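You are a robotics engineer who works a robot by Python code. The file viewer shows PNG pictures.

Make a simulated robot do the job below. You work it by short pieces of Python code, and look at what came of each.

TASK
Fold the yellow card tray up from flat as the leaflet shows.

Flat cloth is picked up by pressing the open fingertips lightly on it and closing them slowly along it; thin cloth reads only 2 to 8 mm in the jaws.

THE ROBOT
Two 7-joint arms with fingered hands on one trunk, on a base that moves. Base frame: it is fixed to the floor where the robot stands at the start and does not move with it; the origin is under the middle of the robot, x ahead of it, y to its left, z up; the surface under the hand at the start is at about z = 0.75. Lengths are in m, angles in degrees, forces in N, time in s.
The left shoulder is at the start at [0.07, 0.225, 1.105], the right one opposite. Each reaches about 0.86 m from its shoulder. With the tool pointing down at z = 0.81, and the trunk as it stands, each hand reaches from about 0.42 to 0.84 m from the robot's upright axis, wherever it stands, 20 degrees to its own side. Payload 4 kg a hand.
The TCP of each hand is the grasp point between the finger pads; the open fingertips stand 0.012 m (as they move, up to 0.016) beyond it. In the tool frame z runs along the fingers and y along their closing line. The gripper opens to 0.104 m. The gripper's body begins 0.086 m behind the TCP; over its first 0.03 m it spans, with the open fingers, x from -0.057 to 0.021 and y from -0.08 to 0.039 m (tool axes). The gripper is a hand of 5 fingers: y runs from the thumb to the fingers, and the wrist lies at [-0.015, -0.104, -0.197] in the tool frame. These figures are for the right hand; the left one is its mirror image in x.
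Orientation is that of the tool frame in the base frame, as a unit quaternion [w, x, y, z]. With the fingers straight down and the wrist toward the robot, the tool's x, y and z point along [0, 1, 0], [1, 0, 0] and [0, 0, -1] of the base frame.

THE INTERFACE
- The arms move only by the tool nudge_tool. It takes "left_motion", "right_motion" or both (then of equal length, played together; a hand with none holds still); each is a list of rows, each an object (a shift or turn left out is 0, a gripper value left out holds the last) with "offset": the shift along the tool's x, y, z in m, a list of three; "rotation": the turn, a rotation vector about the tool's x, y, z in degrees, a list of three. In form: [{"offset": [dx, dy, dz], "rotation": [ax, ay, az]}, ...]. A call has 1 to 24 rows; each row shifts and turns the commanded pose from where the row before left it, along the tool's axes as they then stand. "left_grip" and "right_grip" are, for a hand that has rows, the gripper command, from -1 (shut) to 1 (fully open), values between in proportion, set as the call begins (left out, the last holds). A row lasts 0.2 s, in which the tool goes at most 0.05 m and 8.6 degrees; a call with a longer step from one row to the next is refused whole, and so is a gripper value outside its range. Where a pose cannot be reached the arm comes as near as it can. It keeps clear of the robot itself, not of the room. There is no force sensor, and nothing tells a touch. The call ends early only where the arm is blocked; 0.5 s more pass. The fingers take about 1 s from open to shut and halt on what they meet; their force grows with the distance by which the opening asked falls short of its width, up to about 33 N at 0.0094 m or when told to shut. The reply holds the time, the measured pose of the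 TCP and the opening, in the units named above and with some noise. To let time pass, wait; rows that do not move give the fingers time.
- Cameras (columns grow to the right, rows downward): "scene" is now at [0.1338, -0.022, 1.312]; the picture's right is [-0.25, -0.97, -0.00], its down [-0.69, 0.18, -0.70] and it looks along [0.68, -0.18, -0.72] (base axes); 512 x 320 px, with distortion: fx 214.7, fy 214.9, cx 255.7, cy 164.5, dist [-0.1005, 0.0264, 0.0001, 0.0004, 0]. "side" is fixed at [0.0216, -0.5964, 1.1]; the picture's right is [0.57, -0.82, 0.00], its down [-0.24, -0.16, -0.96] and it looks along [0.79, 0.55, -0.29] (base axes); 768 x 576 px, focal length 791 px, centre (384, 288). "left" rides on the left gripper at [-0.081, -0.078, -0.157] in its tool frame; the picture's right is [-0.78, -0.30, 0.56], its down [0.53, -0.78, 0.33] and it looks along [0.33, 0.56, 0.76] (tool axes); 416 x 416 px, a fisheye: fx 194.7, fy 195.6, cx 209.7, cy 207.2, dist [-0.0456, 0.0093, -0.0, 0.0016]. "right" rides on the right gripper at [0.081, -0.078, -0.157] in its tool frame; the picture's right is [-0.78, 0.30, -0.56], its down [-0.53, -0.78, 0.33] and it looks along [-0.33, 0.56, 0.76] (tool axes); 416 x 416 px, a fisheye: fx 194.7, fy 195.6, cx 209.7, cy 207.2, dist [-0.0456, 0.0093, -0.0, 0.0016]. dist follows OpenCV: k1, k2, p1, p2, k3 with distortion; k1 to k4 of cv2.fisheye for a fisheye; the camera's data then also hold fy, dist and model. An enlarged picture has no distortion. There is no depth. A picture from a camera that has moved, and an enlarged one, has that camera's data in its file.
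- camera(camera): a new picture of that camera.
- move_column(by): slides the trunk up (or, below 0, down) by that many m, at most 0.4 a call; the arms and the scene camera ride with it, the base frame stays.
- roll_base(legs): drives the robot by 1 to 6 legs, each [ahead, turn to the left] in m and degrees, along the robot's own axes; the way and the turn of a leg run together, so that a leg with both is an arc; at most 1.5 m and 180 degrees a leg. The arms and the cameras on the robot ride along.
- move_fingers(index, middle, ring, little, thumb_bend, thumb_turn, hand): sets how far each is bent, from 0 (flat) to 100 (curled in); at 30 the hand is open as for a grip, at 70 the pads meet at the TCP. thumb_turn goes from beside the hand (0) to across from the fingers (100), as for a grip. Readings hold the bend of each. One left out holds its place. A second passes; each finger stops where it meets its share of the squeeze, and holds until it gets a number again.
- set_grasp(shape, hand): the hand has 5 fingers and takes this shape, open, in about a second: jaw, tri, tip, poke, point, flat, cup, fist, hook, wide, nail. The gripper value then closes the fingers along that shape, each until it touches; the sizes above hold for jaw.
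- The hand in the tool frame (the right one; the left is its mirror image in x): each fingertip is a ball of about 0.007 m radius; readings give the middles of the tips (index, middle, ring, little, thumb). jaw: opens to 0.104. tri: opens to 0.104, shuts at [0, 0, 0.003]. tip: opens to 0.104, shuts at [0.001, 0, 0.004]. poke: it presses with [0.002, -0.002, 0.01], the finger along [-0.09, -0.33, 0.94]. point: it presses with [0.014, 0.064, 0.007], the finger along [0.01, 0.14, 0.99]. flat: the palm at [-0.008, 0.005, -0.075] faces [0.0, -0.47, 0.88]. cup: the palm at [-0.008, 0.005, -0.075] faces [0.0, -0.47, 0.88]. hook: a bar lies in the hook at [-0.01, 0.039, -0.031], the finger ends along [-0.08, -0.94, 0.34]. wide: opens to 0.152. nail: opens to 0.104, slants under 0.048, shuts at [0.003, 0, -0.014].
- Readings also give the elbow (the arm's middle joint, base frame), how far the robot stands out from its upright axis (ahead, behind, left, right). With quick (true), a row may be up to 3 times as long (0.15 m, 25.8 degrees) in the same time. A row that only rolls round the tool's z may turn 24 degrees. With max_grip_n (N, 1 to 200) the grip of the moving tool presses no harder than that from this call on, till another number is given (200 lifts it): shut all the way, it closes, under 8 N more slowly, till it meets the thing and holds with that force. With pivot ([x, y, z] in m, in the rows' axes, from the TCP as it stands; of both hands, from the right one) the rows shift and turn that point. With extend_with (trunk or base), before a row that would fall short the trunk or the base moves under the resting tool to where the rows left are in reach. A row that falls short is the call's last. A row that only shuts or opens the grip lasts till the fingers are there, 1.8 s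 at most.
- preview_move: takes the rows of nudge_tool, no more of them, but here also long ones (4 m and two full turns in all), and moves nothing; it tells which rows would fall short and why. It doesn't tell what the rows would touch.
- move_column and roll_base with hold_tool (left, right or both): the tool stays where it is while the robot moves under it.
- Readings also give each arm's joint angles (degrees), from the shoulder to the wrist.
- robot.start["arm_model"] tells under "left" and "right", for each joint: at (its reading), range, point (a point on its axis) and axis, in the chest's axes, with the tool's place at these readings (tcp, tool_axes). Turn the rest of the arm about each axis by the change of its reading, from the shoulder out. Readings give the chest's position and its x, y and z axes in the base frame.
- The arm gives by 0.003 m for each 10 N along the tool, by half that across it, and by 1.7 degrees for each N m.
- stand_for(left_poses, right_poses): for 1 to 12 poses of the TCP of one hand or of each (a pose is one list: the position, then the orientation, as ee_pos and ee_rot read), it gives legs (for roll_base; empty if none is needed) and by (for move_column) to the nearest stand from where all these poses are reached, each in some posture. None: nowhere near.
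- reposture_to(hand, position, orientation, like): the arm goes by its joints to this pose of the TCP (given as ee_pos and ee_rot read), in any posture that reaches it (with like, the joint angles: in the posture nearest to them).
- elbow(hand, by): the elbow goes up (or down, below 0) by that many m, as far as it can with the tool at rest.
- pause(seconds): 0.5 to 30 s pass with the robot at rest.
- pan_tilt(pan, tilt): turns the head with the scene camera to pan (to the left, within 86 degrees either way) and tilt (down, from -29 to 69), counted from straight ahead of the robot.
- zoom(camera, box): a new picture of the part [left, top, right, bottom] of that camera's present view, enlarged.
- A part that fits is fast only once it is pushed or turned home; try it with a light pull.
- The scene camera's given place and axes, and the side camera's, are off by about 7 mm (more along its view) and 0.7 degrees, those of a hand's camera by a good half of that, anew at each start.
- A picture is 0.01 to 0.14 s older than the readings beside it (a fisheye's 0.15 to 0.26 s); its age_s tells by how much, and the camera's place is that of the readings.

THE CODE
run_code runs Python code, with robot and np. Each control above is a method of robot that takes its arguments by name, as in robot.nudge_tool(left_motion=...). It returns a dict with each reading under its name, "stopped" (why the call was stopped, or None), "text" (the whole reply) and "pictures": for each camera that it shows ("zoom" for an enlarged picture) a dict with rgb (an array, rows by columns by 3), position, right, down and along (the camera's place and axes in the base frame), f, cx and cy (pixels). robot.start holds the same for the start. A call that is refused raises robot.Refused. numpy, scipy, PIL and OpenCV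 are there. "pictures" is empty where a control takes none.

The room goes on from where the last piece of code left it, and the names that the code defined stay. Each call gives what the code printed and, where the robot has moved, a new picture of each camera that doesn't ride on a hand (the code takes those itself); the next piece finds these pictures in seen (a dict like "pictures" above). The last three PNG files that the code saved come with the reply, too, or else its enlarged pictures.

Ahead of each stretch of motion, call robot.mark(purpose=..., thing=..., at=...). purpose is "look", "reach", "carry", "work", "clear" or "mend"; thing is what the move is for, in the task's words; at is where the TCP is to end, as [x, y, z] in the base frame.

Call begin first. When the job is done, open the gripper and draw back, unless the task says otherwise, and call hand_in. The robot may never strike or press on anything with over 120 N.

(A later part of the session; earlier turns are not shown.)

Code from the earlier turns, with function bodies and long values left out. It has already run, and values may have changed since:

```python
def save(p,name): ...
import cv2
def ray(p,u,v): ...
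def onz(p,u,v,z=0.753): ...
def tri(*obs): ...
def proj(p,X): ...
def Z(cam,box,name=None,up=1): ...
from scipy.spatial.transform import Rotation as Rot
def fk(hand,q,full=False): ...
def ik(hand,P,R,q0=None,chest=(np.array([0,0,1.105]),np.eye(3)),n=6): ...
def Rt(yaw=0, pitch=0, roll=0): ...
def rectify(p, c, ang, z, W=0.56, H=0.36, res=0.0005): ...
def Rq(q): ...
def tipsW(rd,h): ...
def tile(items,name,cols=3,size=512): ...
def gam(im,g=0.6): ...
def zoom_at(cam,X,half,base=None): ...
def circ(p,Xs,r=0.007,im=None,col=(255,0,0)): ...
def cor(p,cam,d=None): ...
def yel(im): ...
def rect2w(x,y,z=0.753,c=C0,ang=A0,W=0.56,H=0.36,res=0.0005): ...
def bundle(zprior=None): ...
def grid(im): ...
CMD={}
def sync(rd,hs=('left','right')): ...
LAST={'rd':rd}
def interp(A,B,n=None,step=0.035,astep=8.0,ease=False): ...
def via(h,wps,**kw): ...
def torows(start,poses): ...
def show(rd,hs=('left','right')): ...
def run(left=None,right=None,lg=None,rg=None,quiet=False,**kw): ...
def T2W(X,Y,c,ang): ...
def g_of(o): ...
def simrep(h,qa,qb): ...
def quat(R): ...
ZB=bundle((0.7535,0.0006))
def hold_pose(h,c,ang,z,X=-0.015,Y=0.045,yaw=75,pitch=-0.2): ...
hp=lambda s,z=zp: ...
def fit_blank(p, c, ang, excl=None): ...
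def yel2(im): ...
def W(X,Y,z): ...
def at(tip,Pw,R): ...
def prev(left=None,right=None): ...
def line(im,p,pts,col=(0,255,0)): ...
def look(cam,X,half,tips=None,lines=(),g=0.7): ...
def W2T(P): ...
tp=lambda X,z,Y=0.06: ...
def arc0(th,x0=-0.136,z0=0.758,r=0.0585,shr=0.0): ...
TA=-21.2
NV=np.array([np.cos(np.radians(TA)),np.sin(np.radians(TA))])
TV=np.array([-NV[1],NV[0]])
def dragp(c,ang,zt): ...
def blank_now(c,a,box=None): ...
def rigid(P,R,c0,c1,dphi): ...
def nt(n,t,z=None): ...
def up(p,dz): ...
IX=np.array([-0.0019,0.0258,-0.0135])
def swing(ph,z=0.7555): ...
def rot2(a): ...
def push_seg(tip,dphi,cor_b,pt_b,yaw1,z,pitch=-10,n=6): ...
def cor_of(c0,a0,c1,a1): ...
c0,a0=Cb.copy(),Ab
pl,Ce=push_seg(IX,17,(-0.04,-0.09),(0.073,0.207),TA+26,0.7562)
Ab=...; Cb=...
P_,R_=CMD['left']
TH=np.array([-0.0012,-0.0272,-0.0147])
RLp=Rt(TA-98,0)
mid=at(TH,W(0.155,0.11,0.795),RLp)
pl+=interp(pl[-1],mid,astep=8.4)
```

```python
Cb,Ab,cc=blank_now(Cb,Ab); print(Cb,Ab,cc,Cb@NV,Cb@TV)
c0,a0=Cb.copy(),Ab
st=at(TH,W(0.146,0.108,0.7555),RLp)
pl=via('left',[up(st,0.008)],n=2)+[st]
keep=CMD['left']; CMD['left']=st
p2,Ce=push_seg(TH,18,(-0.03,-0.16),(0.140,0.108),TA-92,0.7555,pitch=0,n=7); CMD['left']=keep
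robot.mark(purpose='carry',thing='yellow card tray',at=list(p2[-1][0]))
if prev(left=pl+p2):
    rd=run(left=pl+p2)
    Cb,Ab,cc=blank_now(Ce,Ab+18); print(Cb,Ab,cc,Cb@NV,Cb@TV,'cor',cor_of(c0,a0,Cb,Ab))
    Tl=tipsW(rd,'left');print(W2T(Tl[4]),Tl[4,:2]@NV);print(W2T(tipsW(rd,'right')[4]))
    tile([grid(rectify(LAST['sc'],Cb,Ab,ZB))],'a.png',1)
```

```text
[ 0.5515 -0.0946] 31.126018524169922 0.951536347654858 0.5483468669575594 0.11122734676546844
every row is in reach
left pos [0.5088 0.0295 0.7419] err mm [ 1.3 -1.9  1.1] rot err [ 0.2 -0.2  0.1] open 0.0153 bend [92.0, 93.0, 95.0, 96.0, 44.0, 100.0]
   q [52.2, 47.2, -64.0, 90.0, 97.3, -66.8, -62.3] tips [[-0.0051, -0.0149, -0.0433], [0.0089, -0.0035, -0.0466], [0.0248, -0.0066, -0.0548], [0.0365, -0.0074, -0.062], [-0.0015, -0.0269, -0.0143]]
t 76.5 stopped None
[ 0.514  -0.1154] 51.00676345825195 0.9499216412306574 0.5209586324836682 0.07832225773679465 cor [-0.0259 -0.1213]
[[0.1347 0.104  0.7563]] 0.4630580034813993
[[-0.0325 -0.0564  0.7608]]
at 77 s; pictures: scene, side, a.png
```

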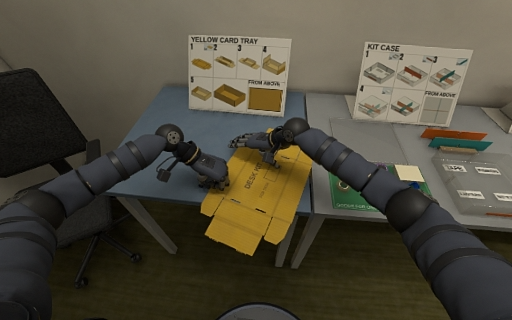

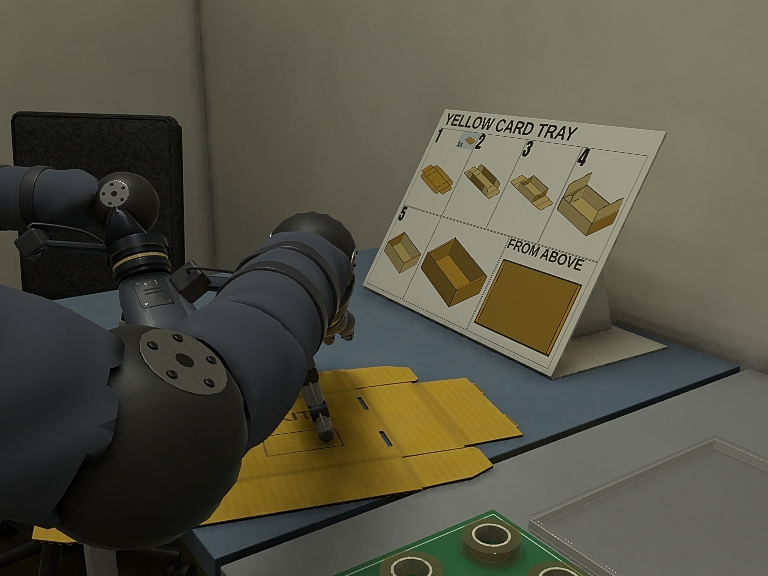

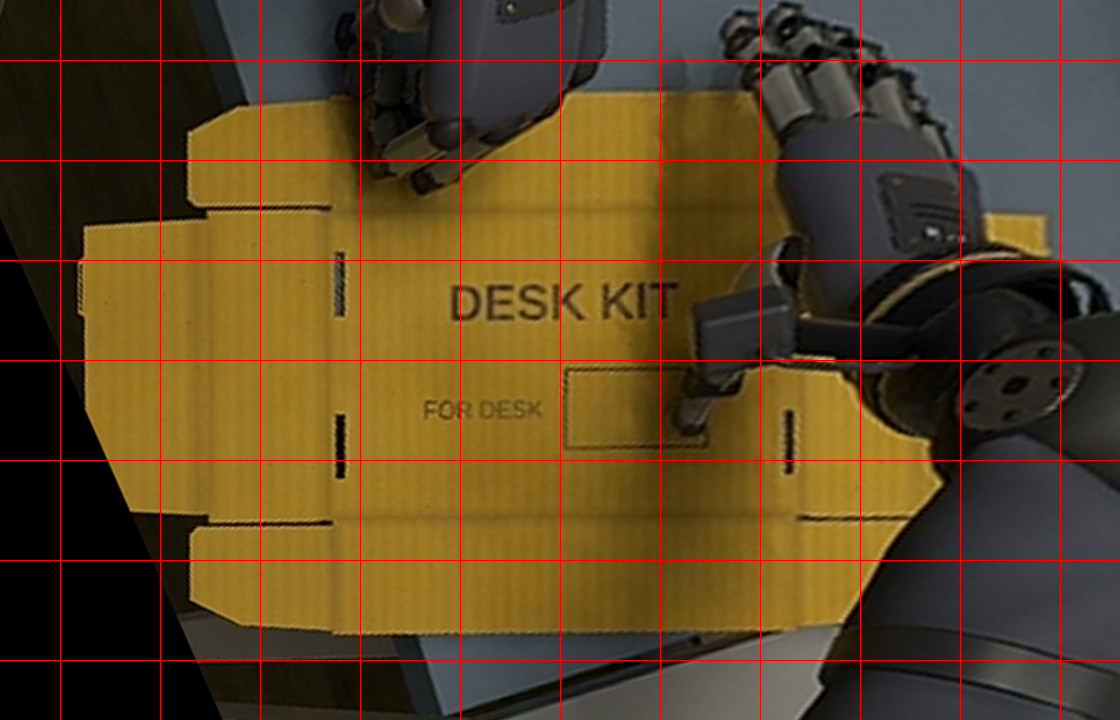

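```python
NE=0.411
Cb=T2W(-0.0015,-0.0025,Cb,Ab); Ab+=0.4
c0,a0=Cb.copy(),Ab
Cg=nt(0.494,0.046); Ag=TA+90
P0,R0=CMD['left']; p0=W2T(P0+R0@TH)[0]; Pr,Rr=CMD['right']
thb=W2T(tipsW(rd,'right')[4])[0]; print(p0,thb)
pl=[];pr=[]
for k in range(1,9):
    s=k/8; s=0.7*s+0.3*(0.5-0.5*np.cos(np.pi*s))
    c=c0+(Cg-c0)*s; a=a0+(Ag-a0)*s
    p=T2W(p0[0]+(0.138-p0[0])*s,p0[1]+(0.104-p0[1])*s,c,a)
    z=0.7557-0.003*np.clip((NE-0.010-p@NV)/0.008,0,1)
    pl.append(at(TH,np.r_[p,z],Rt(TA-92+7*s,0)))
    d=T2W(thb[0],thb[1],c,a)-T2W(thb[0],thb[1],c0,a0)
    pr.append((Pr+np.r_[d-0.008*s*NV,-0.0005],Rr))
robot.mark(purpose='carry',thing='yellow card tray',at=list(pl[-1][0]))
if prev(left=pl,right=pr):
    rd=run(left=pl,right=pr)
    Cb,Ab,cc=blank_now(Cg,Ag); print(Cb,Ab,cc,Cb@NV,Cb@TV)
    Tl=tipsW(rd,'left');print(W2T(Tl[4]),Tl[4,:2]@NV);print(W2T(tipsW(rd,'right')[4]))
    tile([grid(rectify(LAST['sc'],Cb,Ab,ZB))],'a.png',1)
    tile([look('left',Tl[4],50,Tl[[4]]),look('right',Tl[4],50,Tl[[4]])],'b.png',2)
```

```text
[0.138  0.1075 0.7555] [-0.0314 -0.0537  0.7608]
every row is in reach
left pos [0.423  0.0037 0.7365] err mm [-0.7 -0.4 -1.5] rot err [ 0.4  0.2 -0.2] open 0.0154 bend [92.0, 93.0, 95.0, 96.0, 44.0, 100.0]
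   q [46.9, 50.2, -66.7, 109.2, 83.6, -57.3, -38.4] tips [[-0.0051, -0.0149, -0.0433], [0.0089, -0.0035, -0.0466], [0.0248, -0.0066, -0.0548], [0.0365, -0.0074, -0.062], [-0.0015, -0.0269, -0.0143]]
right pos [ 0.5511 -0.1146  0.7569] err mm [-0.2 -0.1  0.1] rot err [-0.1  0.2  0.3] open 0.157 bend [0.0, 0.0, 0.0, 0.0, 11.0, 100.0]
   q [56.7, 15.7, -66.7, 76.6, 63.0, -51.5, -10.3] tips [[0.0122, 0.0957, -0.0236], [-0.0102, 0.106, -0.0186], [-0.0331, 0.0973, -0.0237], [-0.0547, 0.0772, -0.037], [-0.0297, -0.0704, -0.0111]]
t 78.6 stopped None
[ 0.4819 -0.139 ] 67.55541229248047 0.9488313959249217 0.499554057380653 0.04466925359269345
[[0.1359 0.1132 0.751 ]] 0.38938256122723547
[[-0.0279 -0.0484  0.7608]]
at 79 s; pictures: scene, side, a.png, b.png
```

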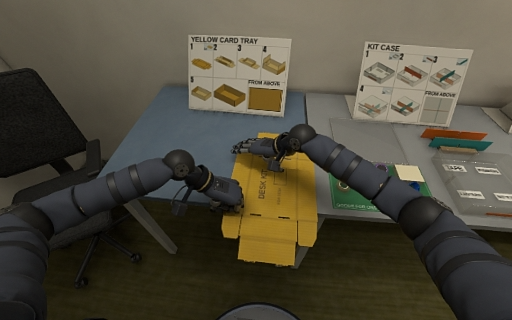

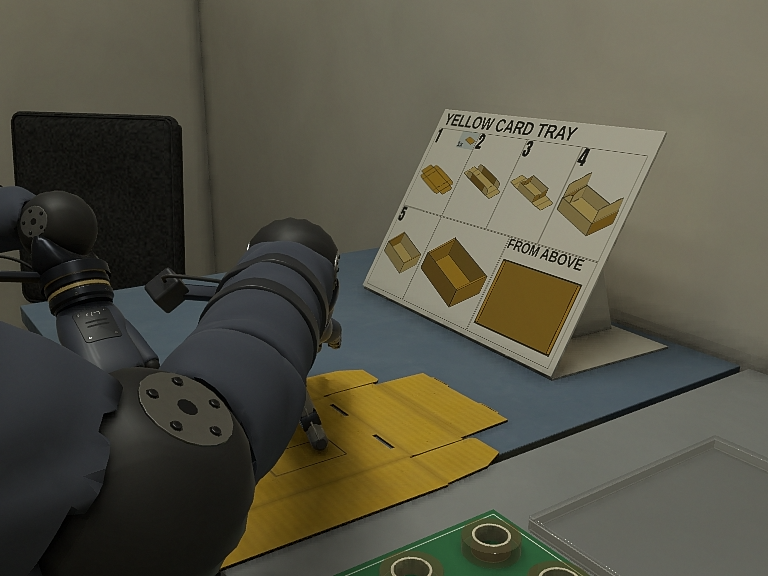

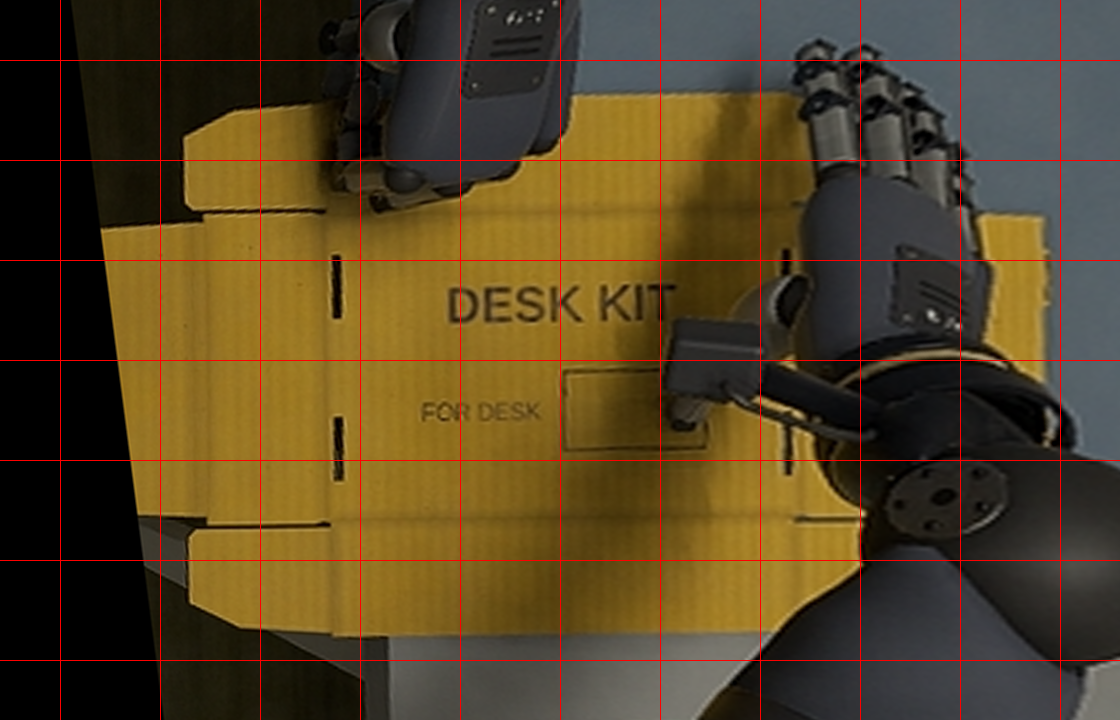

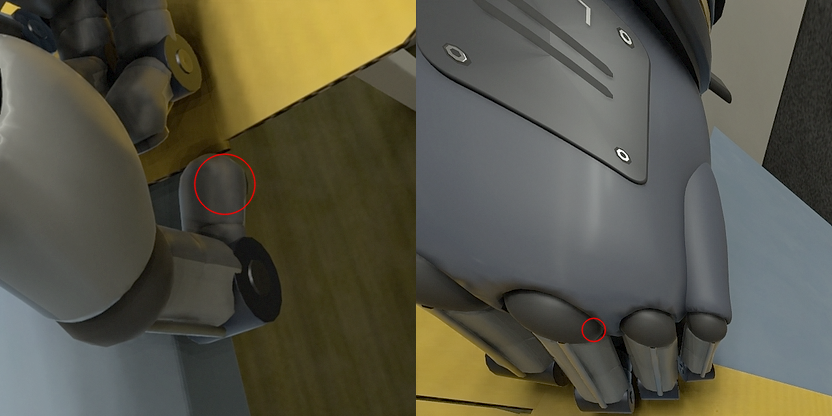

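```python
Cb=T2W(-0.002,-0.001,Cb,Ab); Ab+=0.7
print(Cb,Ab,Cb@NV,Cb@TV)
RH=Rt(TA+78,0); PH=W(-0.018,-0.005,0.7455)
Pr,Rr=CMD['right']
pr=[(Pr+[0,0,0.016],Rr)]; pr+=interp(pr[-1],(PH+[0,0,0.04],RH),astep=8.4)
robot.mark(purpose='reach',thing='floor of the yellow card tray',at=list(PH))
if prev(right=pr):
    rd=run(right=pr,quiet=True)
    rd=robot.set_grasp(shape='nail',hand='right'); show(rd,['right'])
    Cb2,Ab2,cc=blank_now(Cb,Ab); print(Cb2,Ab2,cc)
    tile([grid(rectify(LAST['sc'],Cb,Ab,ZB))],'a.png',1)
```

```text
[ 0.4821 -0.1412] 68.25541229248047 0.5005103805737711 0.04264800498099217
every row is in reach
right pos [ 0.4809 -0.1597  0.7882] err mm [0.9 0.1 2.7] rot err [ 0.  -0.   0.1] open 0.0993 bend [30.0, 90.0, 92.0, 93.0, 33.0, 100.0]
   q [58.9, 26.0, -65.3, 87.6, 77.5, -63.9, -26.9] tips [[0.0002, 0.0596, 0.0014], [-0.0091, -0.0029, -0.0417], [-0.025, -0.007, -0.0489], [-0.0371, -0.0078, -0.0576], [-0.0004, -0.0586, 0.0018]]
t 80.9 stopped None
[ 0.4823 -0.1414] 68.45243072509766 0.9691877013124833
at 81 s; pictures: scene, side, a.png
```

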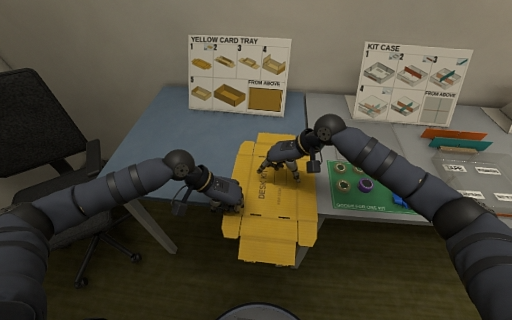

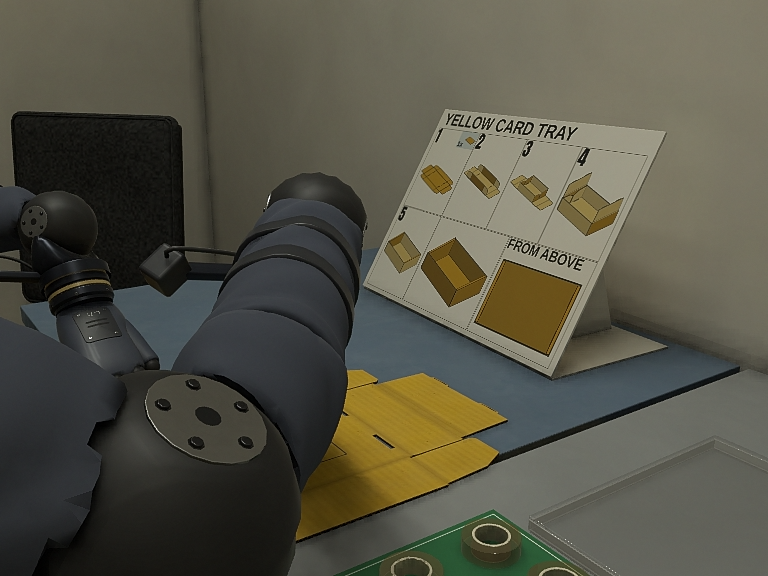

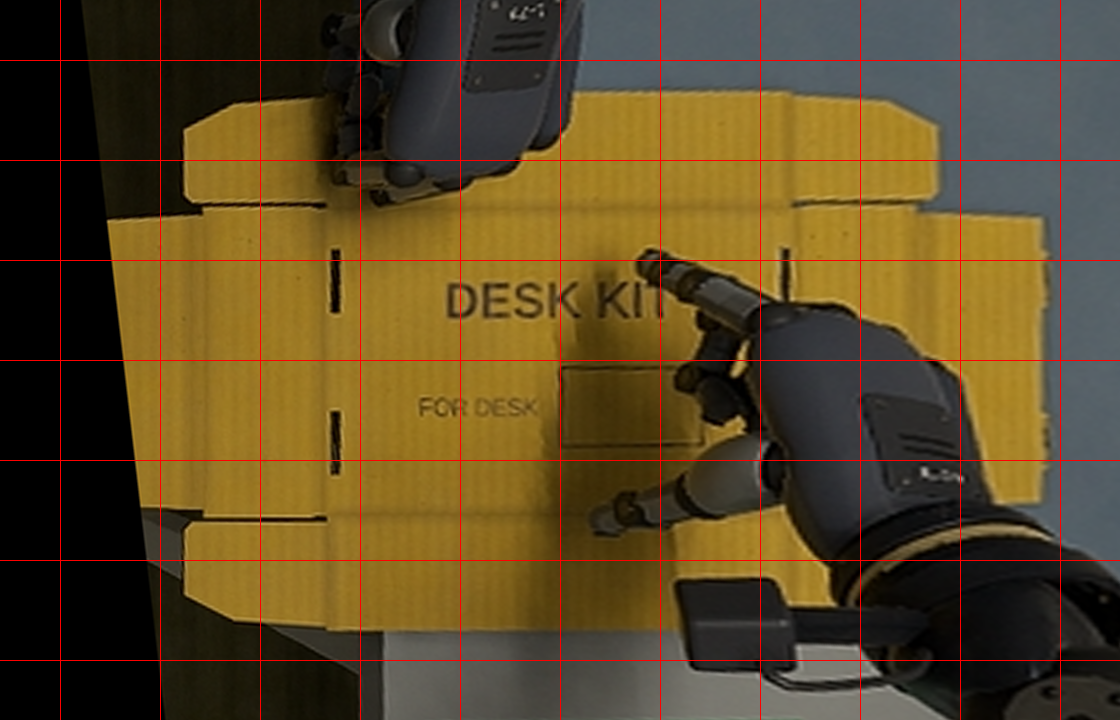

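```python
PH=W(-0.018,-0.005,0.7425)
pr=interp(CMD['right'],(PH+[0,0,0.018],RH),n=4)+interp((PH+[0,0,0.018],RH),(PH,RH),n=4,ease=True)
RU=Rt(TA-80,20)
lw=lambda X,z,Y=0.112,R=RU: at(TH,W(X,Y,z),R)
pl=[lw(0.146,0.753,0.114,Rt(TA-84,5)),lw(0.150,0.750,0.114,Rt(TA-82,11)),lw(0.151,0.746,0.114,Rt(TA-81,16)),lw(0.150,0.741,0.114),lw(0.146,0.7385,0.113),lw(0.138,0.738),lw(0.130,0.738),lw(0.1255,0.7385)]
robot.mark(purpose='reach',thing='left long wall of the yellow card tray',at=list(pl[-1][0]))
if prev(left=pl,right=pr):
    rd=run(left=pl,right=pr,rg=g_of(0.038))
    Tl=tipsW(rd,'left');print(W2T(Tl[[0,4]]));print(W2T(tipsW(rd,'right')[[0,4]]))
    tile([look('left',Tl[4],60,Tl[[4]]),look('right',Tl[4],70,Tl[[4]]),look('scene',Tl[4],50,Tl[[4]])],'b.png',3)
```

```text
every row is in reach
left pos [ 0.4176 -0.0134  0.7339] err mm [-2.2  0.  -0.1] rot err [ 0.1  0.1 -0. ] open 0.0154 bend [92.0, 93.0, 95.0, 96.0, 44.0, 100.0]
   q [34.7, 53.7, -60.2, 106.5, 102.6, -40.0, -58.6] tips [[-0.0051, -0.0149, -0.0433], [0.0089, -0.0035, -0.0466], [0.0248, -0.0066, -0.0548], [0.0365, -0.0074, -0.062], [-0.0015, -0.0269, -0.0143]]
right pos [ 0.4802 -0.1597  0.7441] err mm [0.2 0.1 1.6] rot err [ 0.2 -0.3  0.1] open 0.0373 bend [69.0, 93.0, 95.0, 96.0, 45.0, 100.0]
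   q [55.9, 25.4, -67.5, 84.0, 76.9, -59.3, -30.7] tips [[0.0016, 0.0238, -0.0147], [-0.0091, -0.0031, -0.0473], [-0.0249, -0.007, -0.0551], [-0.036, -0.0081, -0.0625], [0.002, -0.0261, -0.0159]]
t 83.0 stopped None
[[0.1222 0.1174 0.7695]
 [0.1242 0.1142 0.7382]]
[[ 0.0057 -0.0082  0.7589]
 [-0.0431  0.002   0.7599]]
at 83 s; pictures: scene, side, b.png
```

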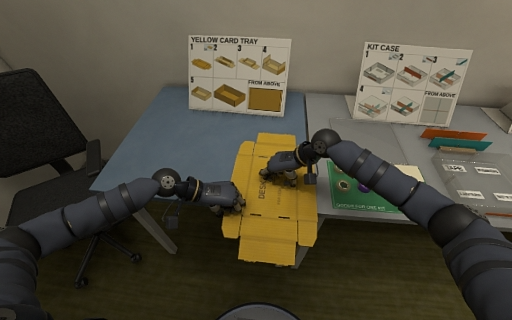

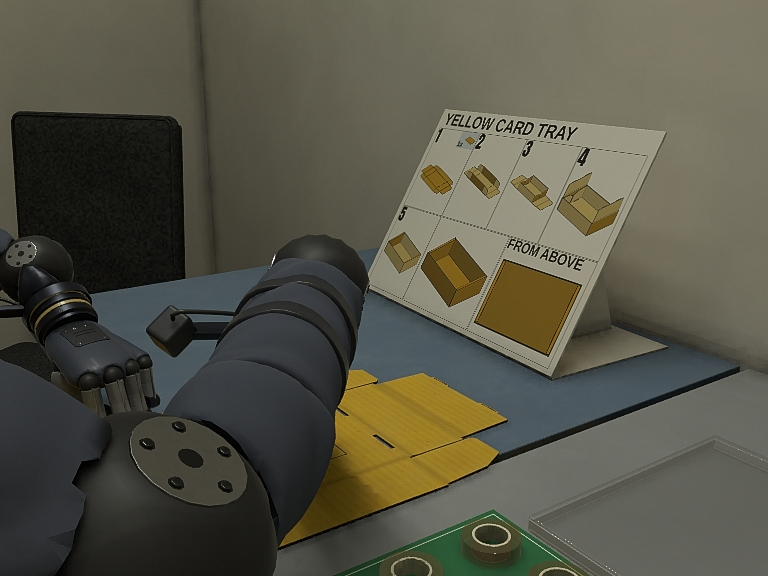

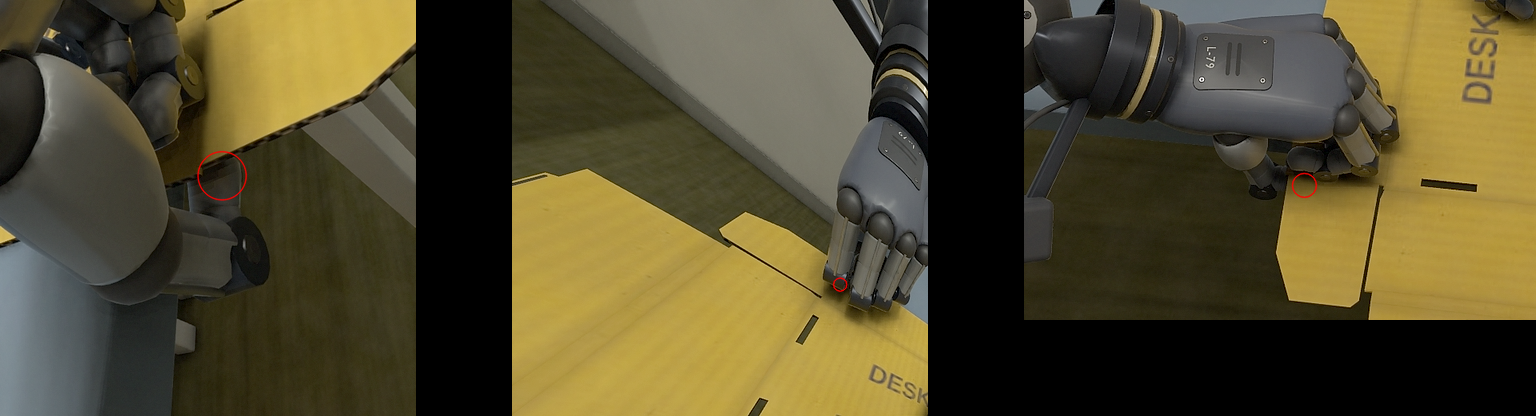

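```python
def wallpt(th,sgn=1,rho=0.047,d=0.0095,Y=0.10):
    t=np.radians(th); X=0.0765+rho*np.cos(t)+d*np.sin(t); z=0.7515+rho*np.sin(t)-d*np.cos(t)
    return W(sgn*X,Y,z)
def Yof(th): return 0.110-0.016*np.clip((th-20)/30,0,1)
pl=[at(TH,wallpt(t,Y=Yof(t)),RU) for t in (1,7,15,24,33,42,50)]
pr=[up(CMD['right'],-0.002)]
robot.mark(purpose='work',thing='left long wall of the yellow card tray',at=list(at(TH,wallpt(110),RU)[0]))
rd=run(left=pl,right=pr)
Tl=tipsW(rd,'left');print(W2T(Tl[[0,4]]));print(W2T(tipsW(rd,'right')[[0,4]]))
tile([look('left',Tl[4],100,Tl[[4]]),look('right',Tl[4],90,Tl[[4]]),look('scene',W(0.03,0,0.76),90,Tl[[4]])],'b.png',3)
```

```text
left pos [ 0.4309 -0.0273  0.7739] err mm [-1.3  3.5 -3. ] rot err [ 0.2  0.2 -0.1] open 0.018 bend [92.0, 93.0, 95.0, 96.0, 41.0, 100.0]
   q [39.8, 52.7, -59.1, 107.8, 101.3, -43.4, -51.9] tips [[-0.0051, -0.0149, -0.0433], [0.0089, -0.0035, -0.0466], [0.0248, -0.0066, -0.0548], [0.0365, -0.0074, -0.062], [-0.0027, -0.0297, -0.0137]]
right pos [ 0.4811 -0.1607  0.7491] err mm [ 1.1 -0.9  8.6] rot err [ 0.8 -1.  -0. ] open 0.0369 bend [71.0, 93.0, 96.0, 96.0, 45.0, 100.0]
   q [55.9, 25.7, -67.0, 84.3, 77.3, -58.9, -30.8] tips [[0.0028, 0.022, -0.0166], [-0.0087, -0.0034, -0.0482], [-0.0252, -0.0069, -0.0554], [-0.0362, -0.008, -0.0621], [0.0008, -0.0262, -0.015]]
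t 84.9 stopped None
[[0.1142 0.0998 0.8096]
 [0.1184 0.0983 0.7767]]
[[ 0.0034 -0.0078  0.7661]
 [-0.0442 -0.0002  0.7635]]
at 86 s; pictures: scene, side, b.png
```

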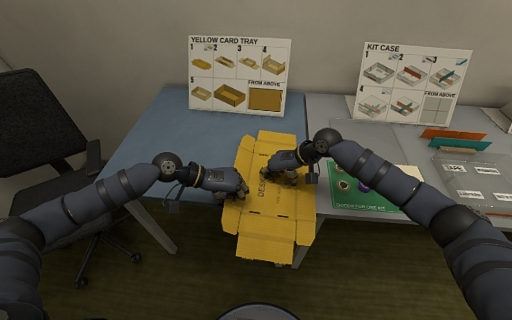

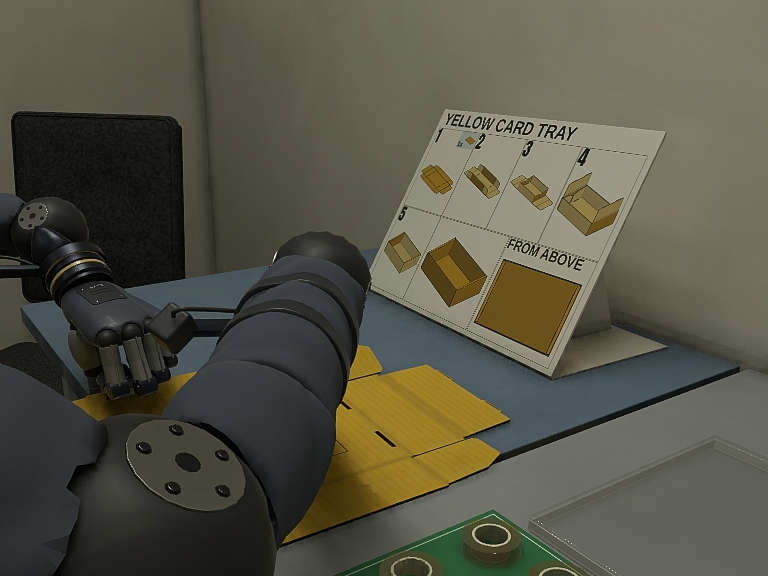

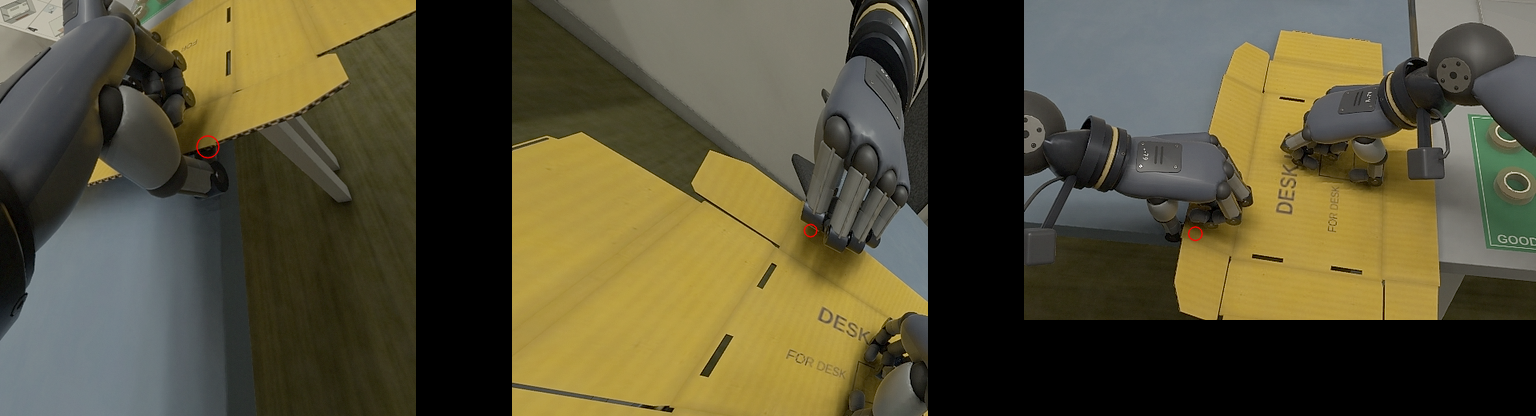

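```python
def rho_of(th): return 0.047+0.001*np.clip((th-50)/30,0,1)
pl=[at(TH,wallpt(t,rho=rho_of(t),Y=0.092),RU) for t in (54,62,70,78,86,93)]
pr=[up(CMD['right'],-0.002),up(CMD['right'],-0.004),up(CMD['right'],-0.006)]
rd=run(left=pl,right=pr)
Tl=tipsW(rd,'left');print(W2T(Tl[[0,4]]));print(W2T(tipsW(rd,'right')[[0,4]]))
floor=[W(.0765,.117,ZB),W(.0765,-.117,ZB),W(-.0765,-.117,ZB),W(-.0765,.117,ZB),W(.0765,.117,ZB)]
tile([look('left',Tl[4],100,Tl[[4]],[floor]),look('right',Tl[4],90,Tl[[4]],[floor]),look('scene',W(0.03,0,0.76),90,Tl[[4]],[floor])],'b.png',3)
```

```text
left pos [ 0.422  -0.0582  0.7949] err mm [-0.8  1.7 -0.5] rot err [ 0.2 -0.1 -0.1] open 0.0175 bend [92.0, 93.0, 95.0, 96.0, 41.0, 100.0]
   q [44.4, 49.5, -61.6, 109.5, 95.8, -43.2, -43.2] tips [[-0.0051, -0.0149, -0.0433], [0.0089, -0.0035, -0.0466], [0.0248, -0.0066, -0.0548], [0.0365, -0.0074, -0.062], [-0.0013, -0.0301, -0.0141]]
right pos [ 0.48   -0.161   0.7463] err mm [-0.  -1.2 11.8] rot err [ 0.9 -1.1  0.1] open 0.0381 bend [65.0, 93.0, 95.0, 96.0, 45.0, 100.0]
   q [55.3, 25.7, -67.0, 83.9, 77.3, -58.3, -31.5] tips [[0.0011, 0.0273, -0.0138], [-0.0087, -0.0034, -0.0482], [-0.0245, -0.0067, -0.0547], [-0.0362, -0.008, -0.0621], [0.0008, -0.0262, -0.015]]
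t 87.3 stopped None
[[0.0821 0.0968 0.8306]
 [0.0872 0.0938 0.798 ]]
[[ 0.0076 -0.0096  0.7607]
 [-0.045   0.0007  0.7607]]
at 87 s; pictures: scene, side, b.png
```

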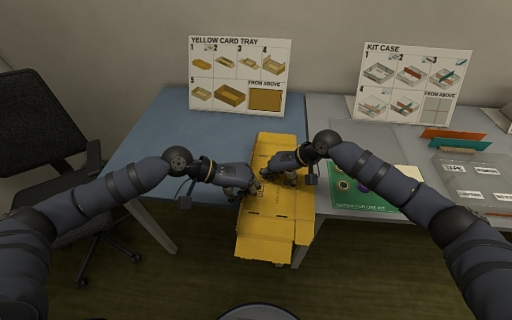

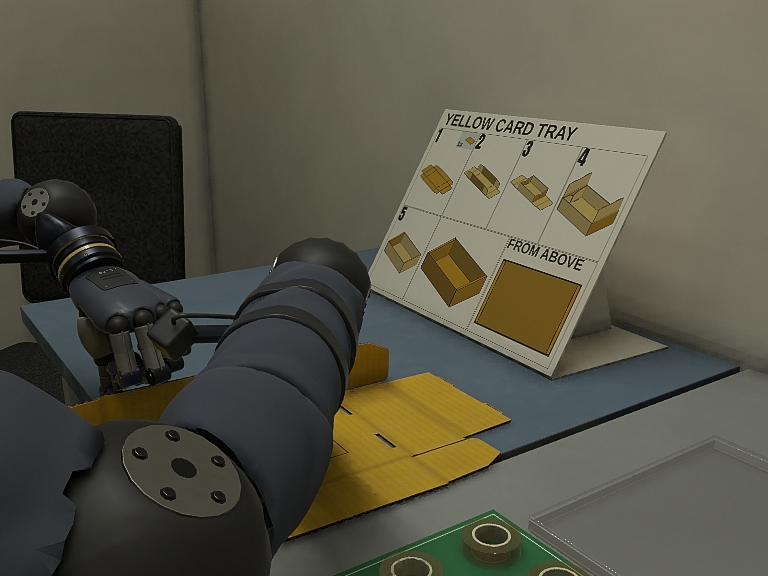

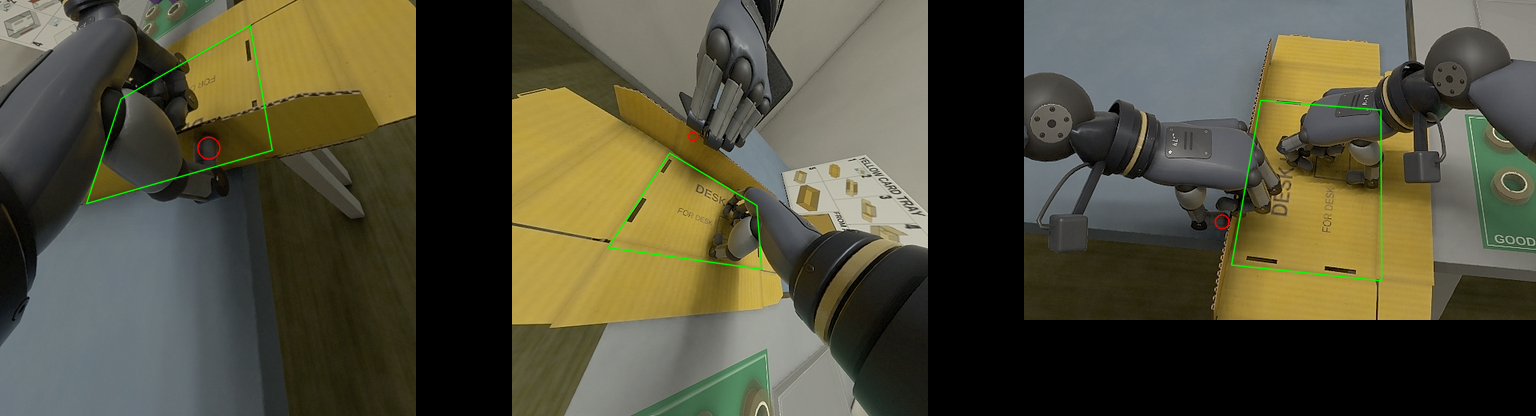

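```python
def wall_lines(sgn,th,ear=0):
    t=np.radians(th); X=sgn*(0.0765+0.0585*np.cos(t)); z=0.753+0.0585*np.sin(t)
    return [W(sgn*.0765,.115,ZB),W(X,.115,z),W(X,-.115,z),W(sgn*.0765,-.115,ZB)]
pl=[at(TH,wallpt(t,rho=0.048,Y=0.092),RU) for t in (100,108,115,120)]
rd=run(left=pl); Tl=tipsW(rd,'left');print(W2T(Tl[4]))
i1=look('scene',W(0.05,0,0.78),70,None,[floor,wall_lines(1,115)])
robot.mark(purpose='clear',thing='left long wall of the yellow card tray',at=list(at(TH,wallpt(70,rho=0.048,Y=0.092),RU)[0]))
pl=[at(TH,wallpt(t,rho=0.048,Y=0.092),RU) for t in (110,95,80,70)]
rd=run(left=pl); Tl=tipsW(rd,'left');print(W2T(Tl[4]))
tile([i1,look('scene',W(0.05,0,0.78),70,Tl[[4]],[floor,wall_lines(1,90)]),look('left',Tl[4],100,Tl[[4]],[floor,wall_lines(1,90)])],'b.png',3)
```

```text
left pos [ 0.414  -0.0808  0.7956] err mm [-0.3  0.2  2.3] rot err [ 0.1 -0.1 -0.1] open 0.0163 bend [92.0, 93.0, 95.0, 96.0, 43.0, 100.0]
   q [45.5, 46.1, -63.1, 109.4, 91.4, -42.6, -38.6] tips [[-0.0051, -0.0149, -0.0433], [0.0089, -0.0035, -0.0466], [0.0248, -0.0066, -0.0548], [0.0365, -0.0074, -0.062], [0.0, -0.0283, -0.0149]]
t 88.4 stopped None
[[0.0621 0.0914 0.8   ]]
left pos [ 0.4296 -0.0412  0.7892] err mm [0.  1.6 0.4] rot err [ 0.1 -0.   0. ] open 0.0154 bend [92.0, 93.0, 95.0, 96.0, 44.0, 100.0]
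   q [42.4, 51.2, -59.9, 108.5, 99.0, -43.8, -47.7] tips [[-0.0051, -0.0149, -0.0433], [0.0089, -0.0035, -0.0466], [0.0248, -0.0066, -0.0548], [0.0365, -0.0074, -0.062], [-0.0009, -0.0267, -0.0147]]
t 90.4 stopped None
[[0.1029 0.0922 0.7939]]
at 90 s; pictures: scene, side, b.png
```

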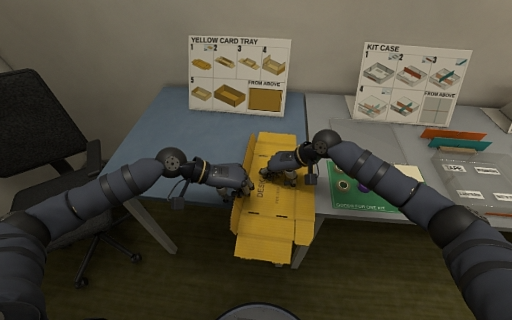

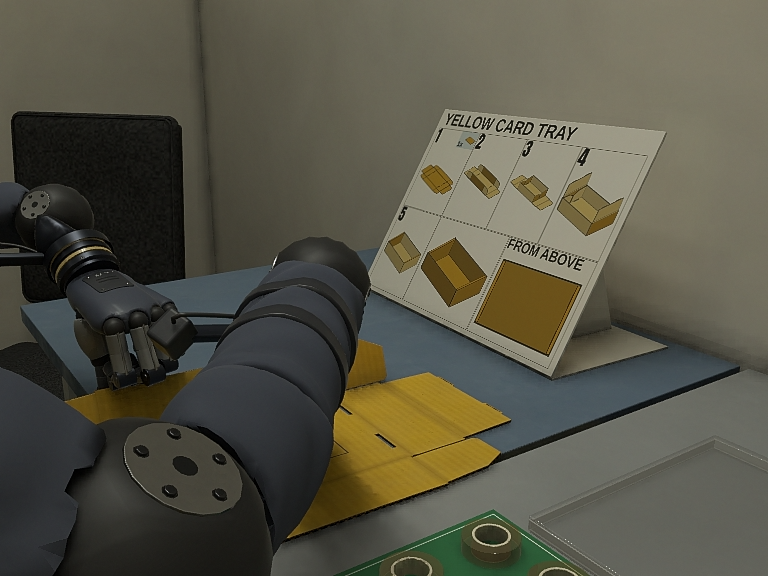

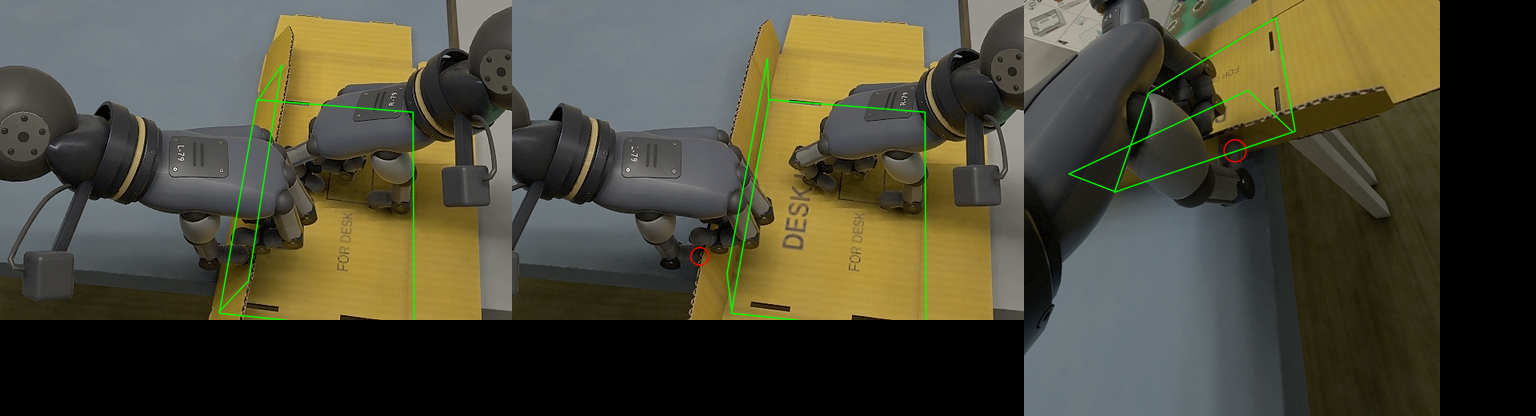

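```python
def fan(sgn,ths,Ys=(-0.115,0.115)):
    out=[]
    for th in ths:
        t=np.radians(th); X=sgn*(0.0765+0.0585*np.cos(t)); z=0.753+0.0585*np.sin(t); out.append([W(X,Ys[0],z),W(X,Ys[1],z)])
    return out
i1=look('scene',W(0.09,-0.10,0.78),42,None,[floor]+fan(1,(60,70,80,90)))
i2=look('scene',W(0.09,0.12,0.78),42,None,[floor]+fan(1,(60,70,80,90)))
i3=look('left',Tl[4],45)
tile([cv2.resize(i1,None,fx=1.5,fy=1.5),cv2.resize(i2,None,fx=1.5,fy=1.5),i3],'b.png',2)
```

```text
at 90 s; pictures: b.png
```

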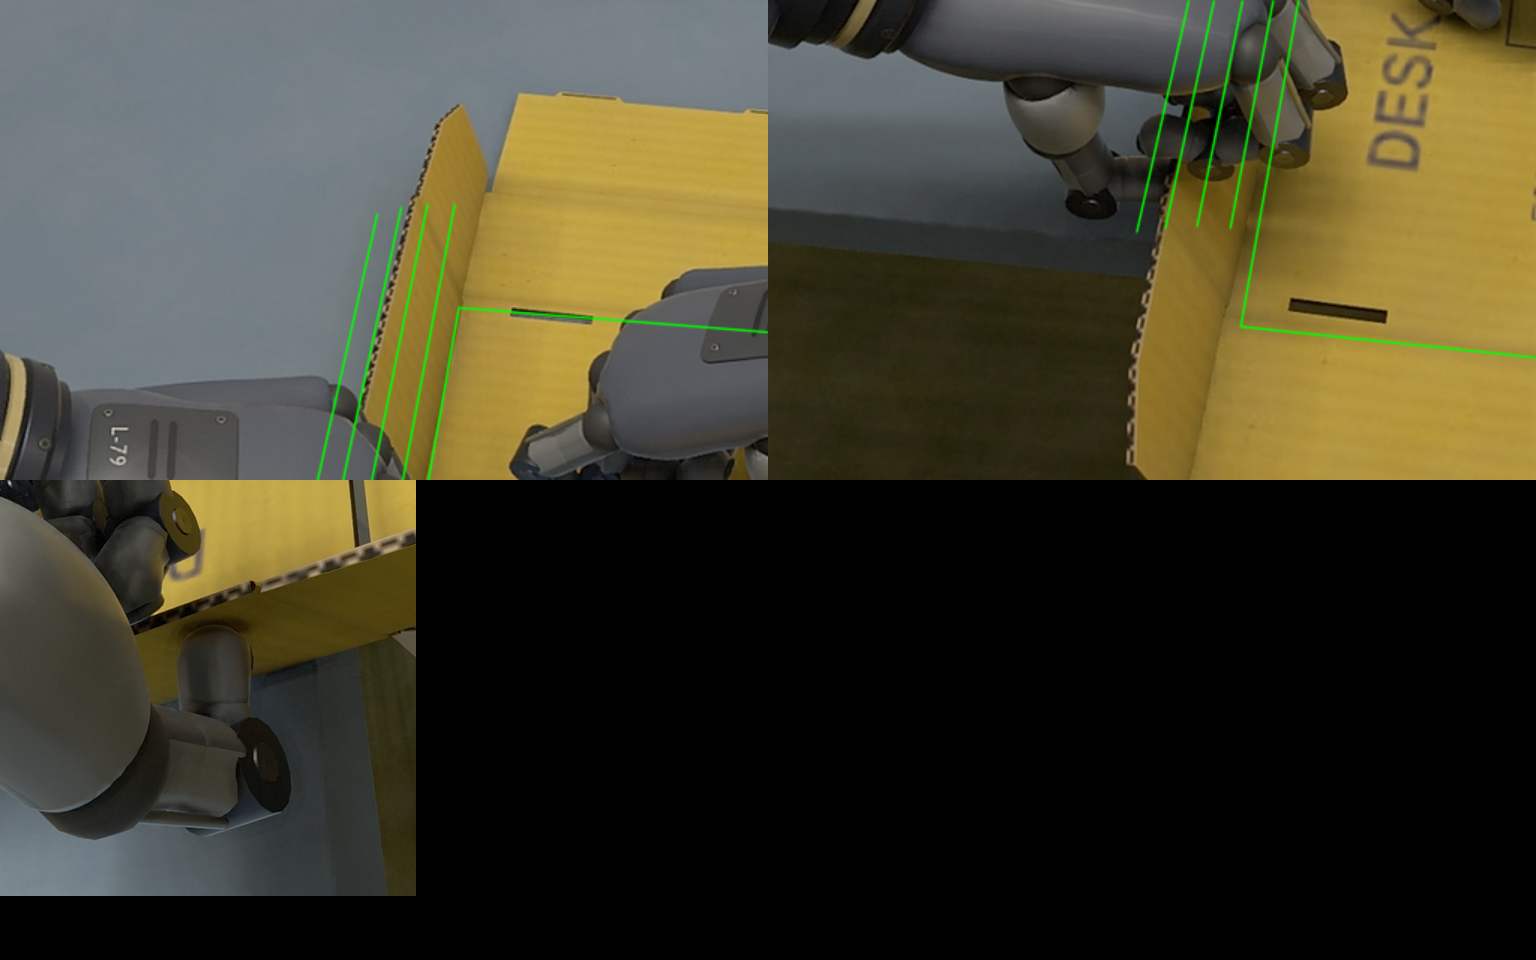

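```python
PH=W(-0.040,-0.012,0.741)
pr=[(CMD['right'][0]*0.6+PH*0.4+[0,0,0.003],RH),(PH+[0,0,0.001],RH),(PH,RH),(PH-[0,0,0.002],RH)]
pl=[at(TH,wallpt(t,rho=0.048,d=0.0095,Y=0.090),RU) for t in (72,78,88,100,112,123,133,140,144)]
robot.mark(purpose='work',thing='left long wall of the yellow card tray',at=list(pl[-1][0]))
rd=run(left=pl,right=pr); Tl=tipsW(rd,'left');print(W2T(Tl[4]))
i1=look('scene',W(0.05,-0.08,0.78),50,None,[floor]+fan(1,(120,130,140,150)))
robot.mark(purpose='clear',thing='left long wall of the yellow card tray',at=list(at(TH,wallpt(75,rho=0.048,Y=0.092),RU)[0]))
pl=[at(TH,wallpt(t,rho=0.048,Y=0.090),RU) for t in (135,120,103,88,76)]
rd=run(left=pl); Tl=tipsW(rd,'left');print(W2T(Tl[4]))
tile([i1,look('scene',W(0.05,-0.08,0.78),50,None,[floor]+fan(1,(70,80,90,100))),look('left',Tl[4],45)],'b.png',3)
```

```text
left pos [ 0.4113 -0.0967  0.7853] err mm [1.6 1.3 2.4] rot err [ 0.2 -0.1  0. ] open 0.0153 bend [92.0, 93.0, 95.0, 96.0, 44.0, 100.0]
   q [45.8, 43.3, -64.8, 107.8, 88.7, -41.5, -36.9] tips [[-0.0051, -0.0149, -0.0433], [0.0089, -0.0035, -0.0466], [0.0248, -0.0066, -0.0548], [0.0365, -0.0074, -0.062], [-0.001, -0.0276, -0.0148]]
right pos [ 0.4798 -0.1823  0.7451] err mm [1.4 0.5 6.1] rot err [ 0.2 -0.5 -0. ] open 0.0366 bend [68.0, 93.0, 95.0, 96.0, 45.0, 100.0]
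   q [55.5, 27.4, -66.2, 83.2, 79.0, -59.5, -34.0] tips [[0.0022, 0.0248, -0.014], [-0.0087, -0.0034, -0.0482], [-0.0245, -0.0067, -0.0547], [-0.0362, -0.008, -0.0621], [0.0019, -0.027, -0.0145]]
t 92.6 stopped None
[[0.0454 0.0889 0.7899]]
left pos [ 0.4308 -0.0488  0.7919] err mm [ 1.  -1.1  0.6] rot err [0.1 0.1 0.1] open 0.0153 bend [92.0, 93.0, 95.0, 96.0, 44.0, 100.0]
   q [43.3, 50.5, -60.3, 108.5, 98.4, -43.8, -46.4] tips [[-0.0051, -0.0149, -0.0433], [0.0089, -0.0035, -0.0466], [0.0248, -0.0066, -0.0548], [0.0365, -0.0074, -0.062], [-0.0018, -0.0268, -0.0156]]
t 94.1 stopped None
[[0.0965 0.0892 0.7974]]
at 94 s; pictures: scene, side, b.png
```

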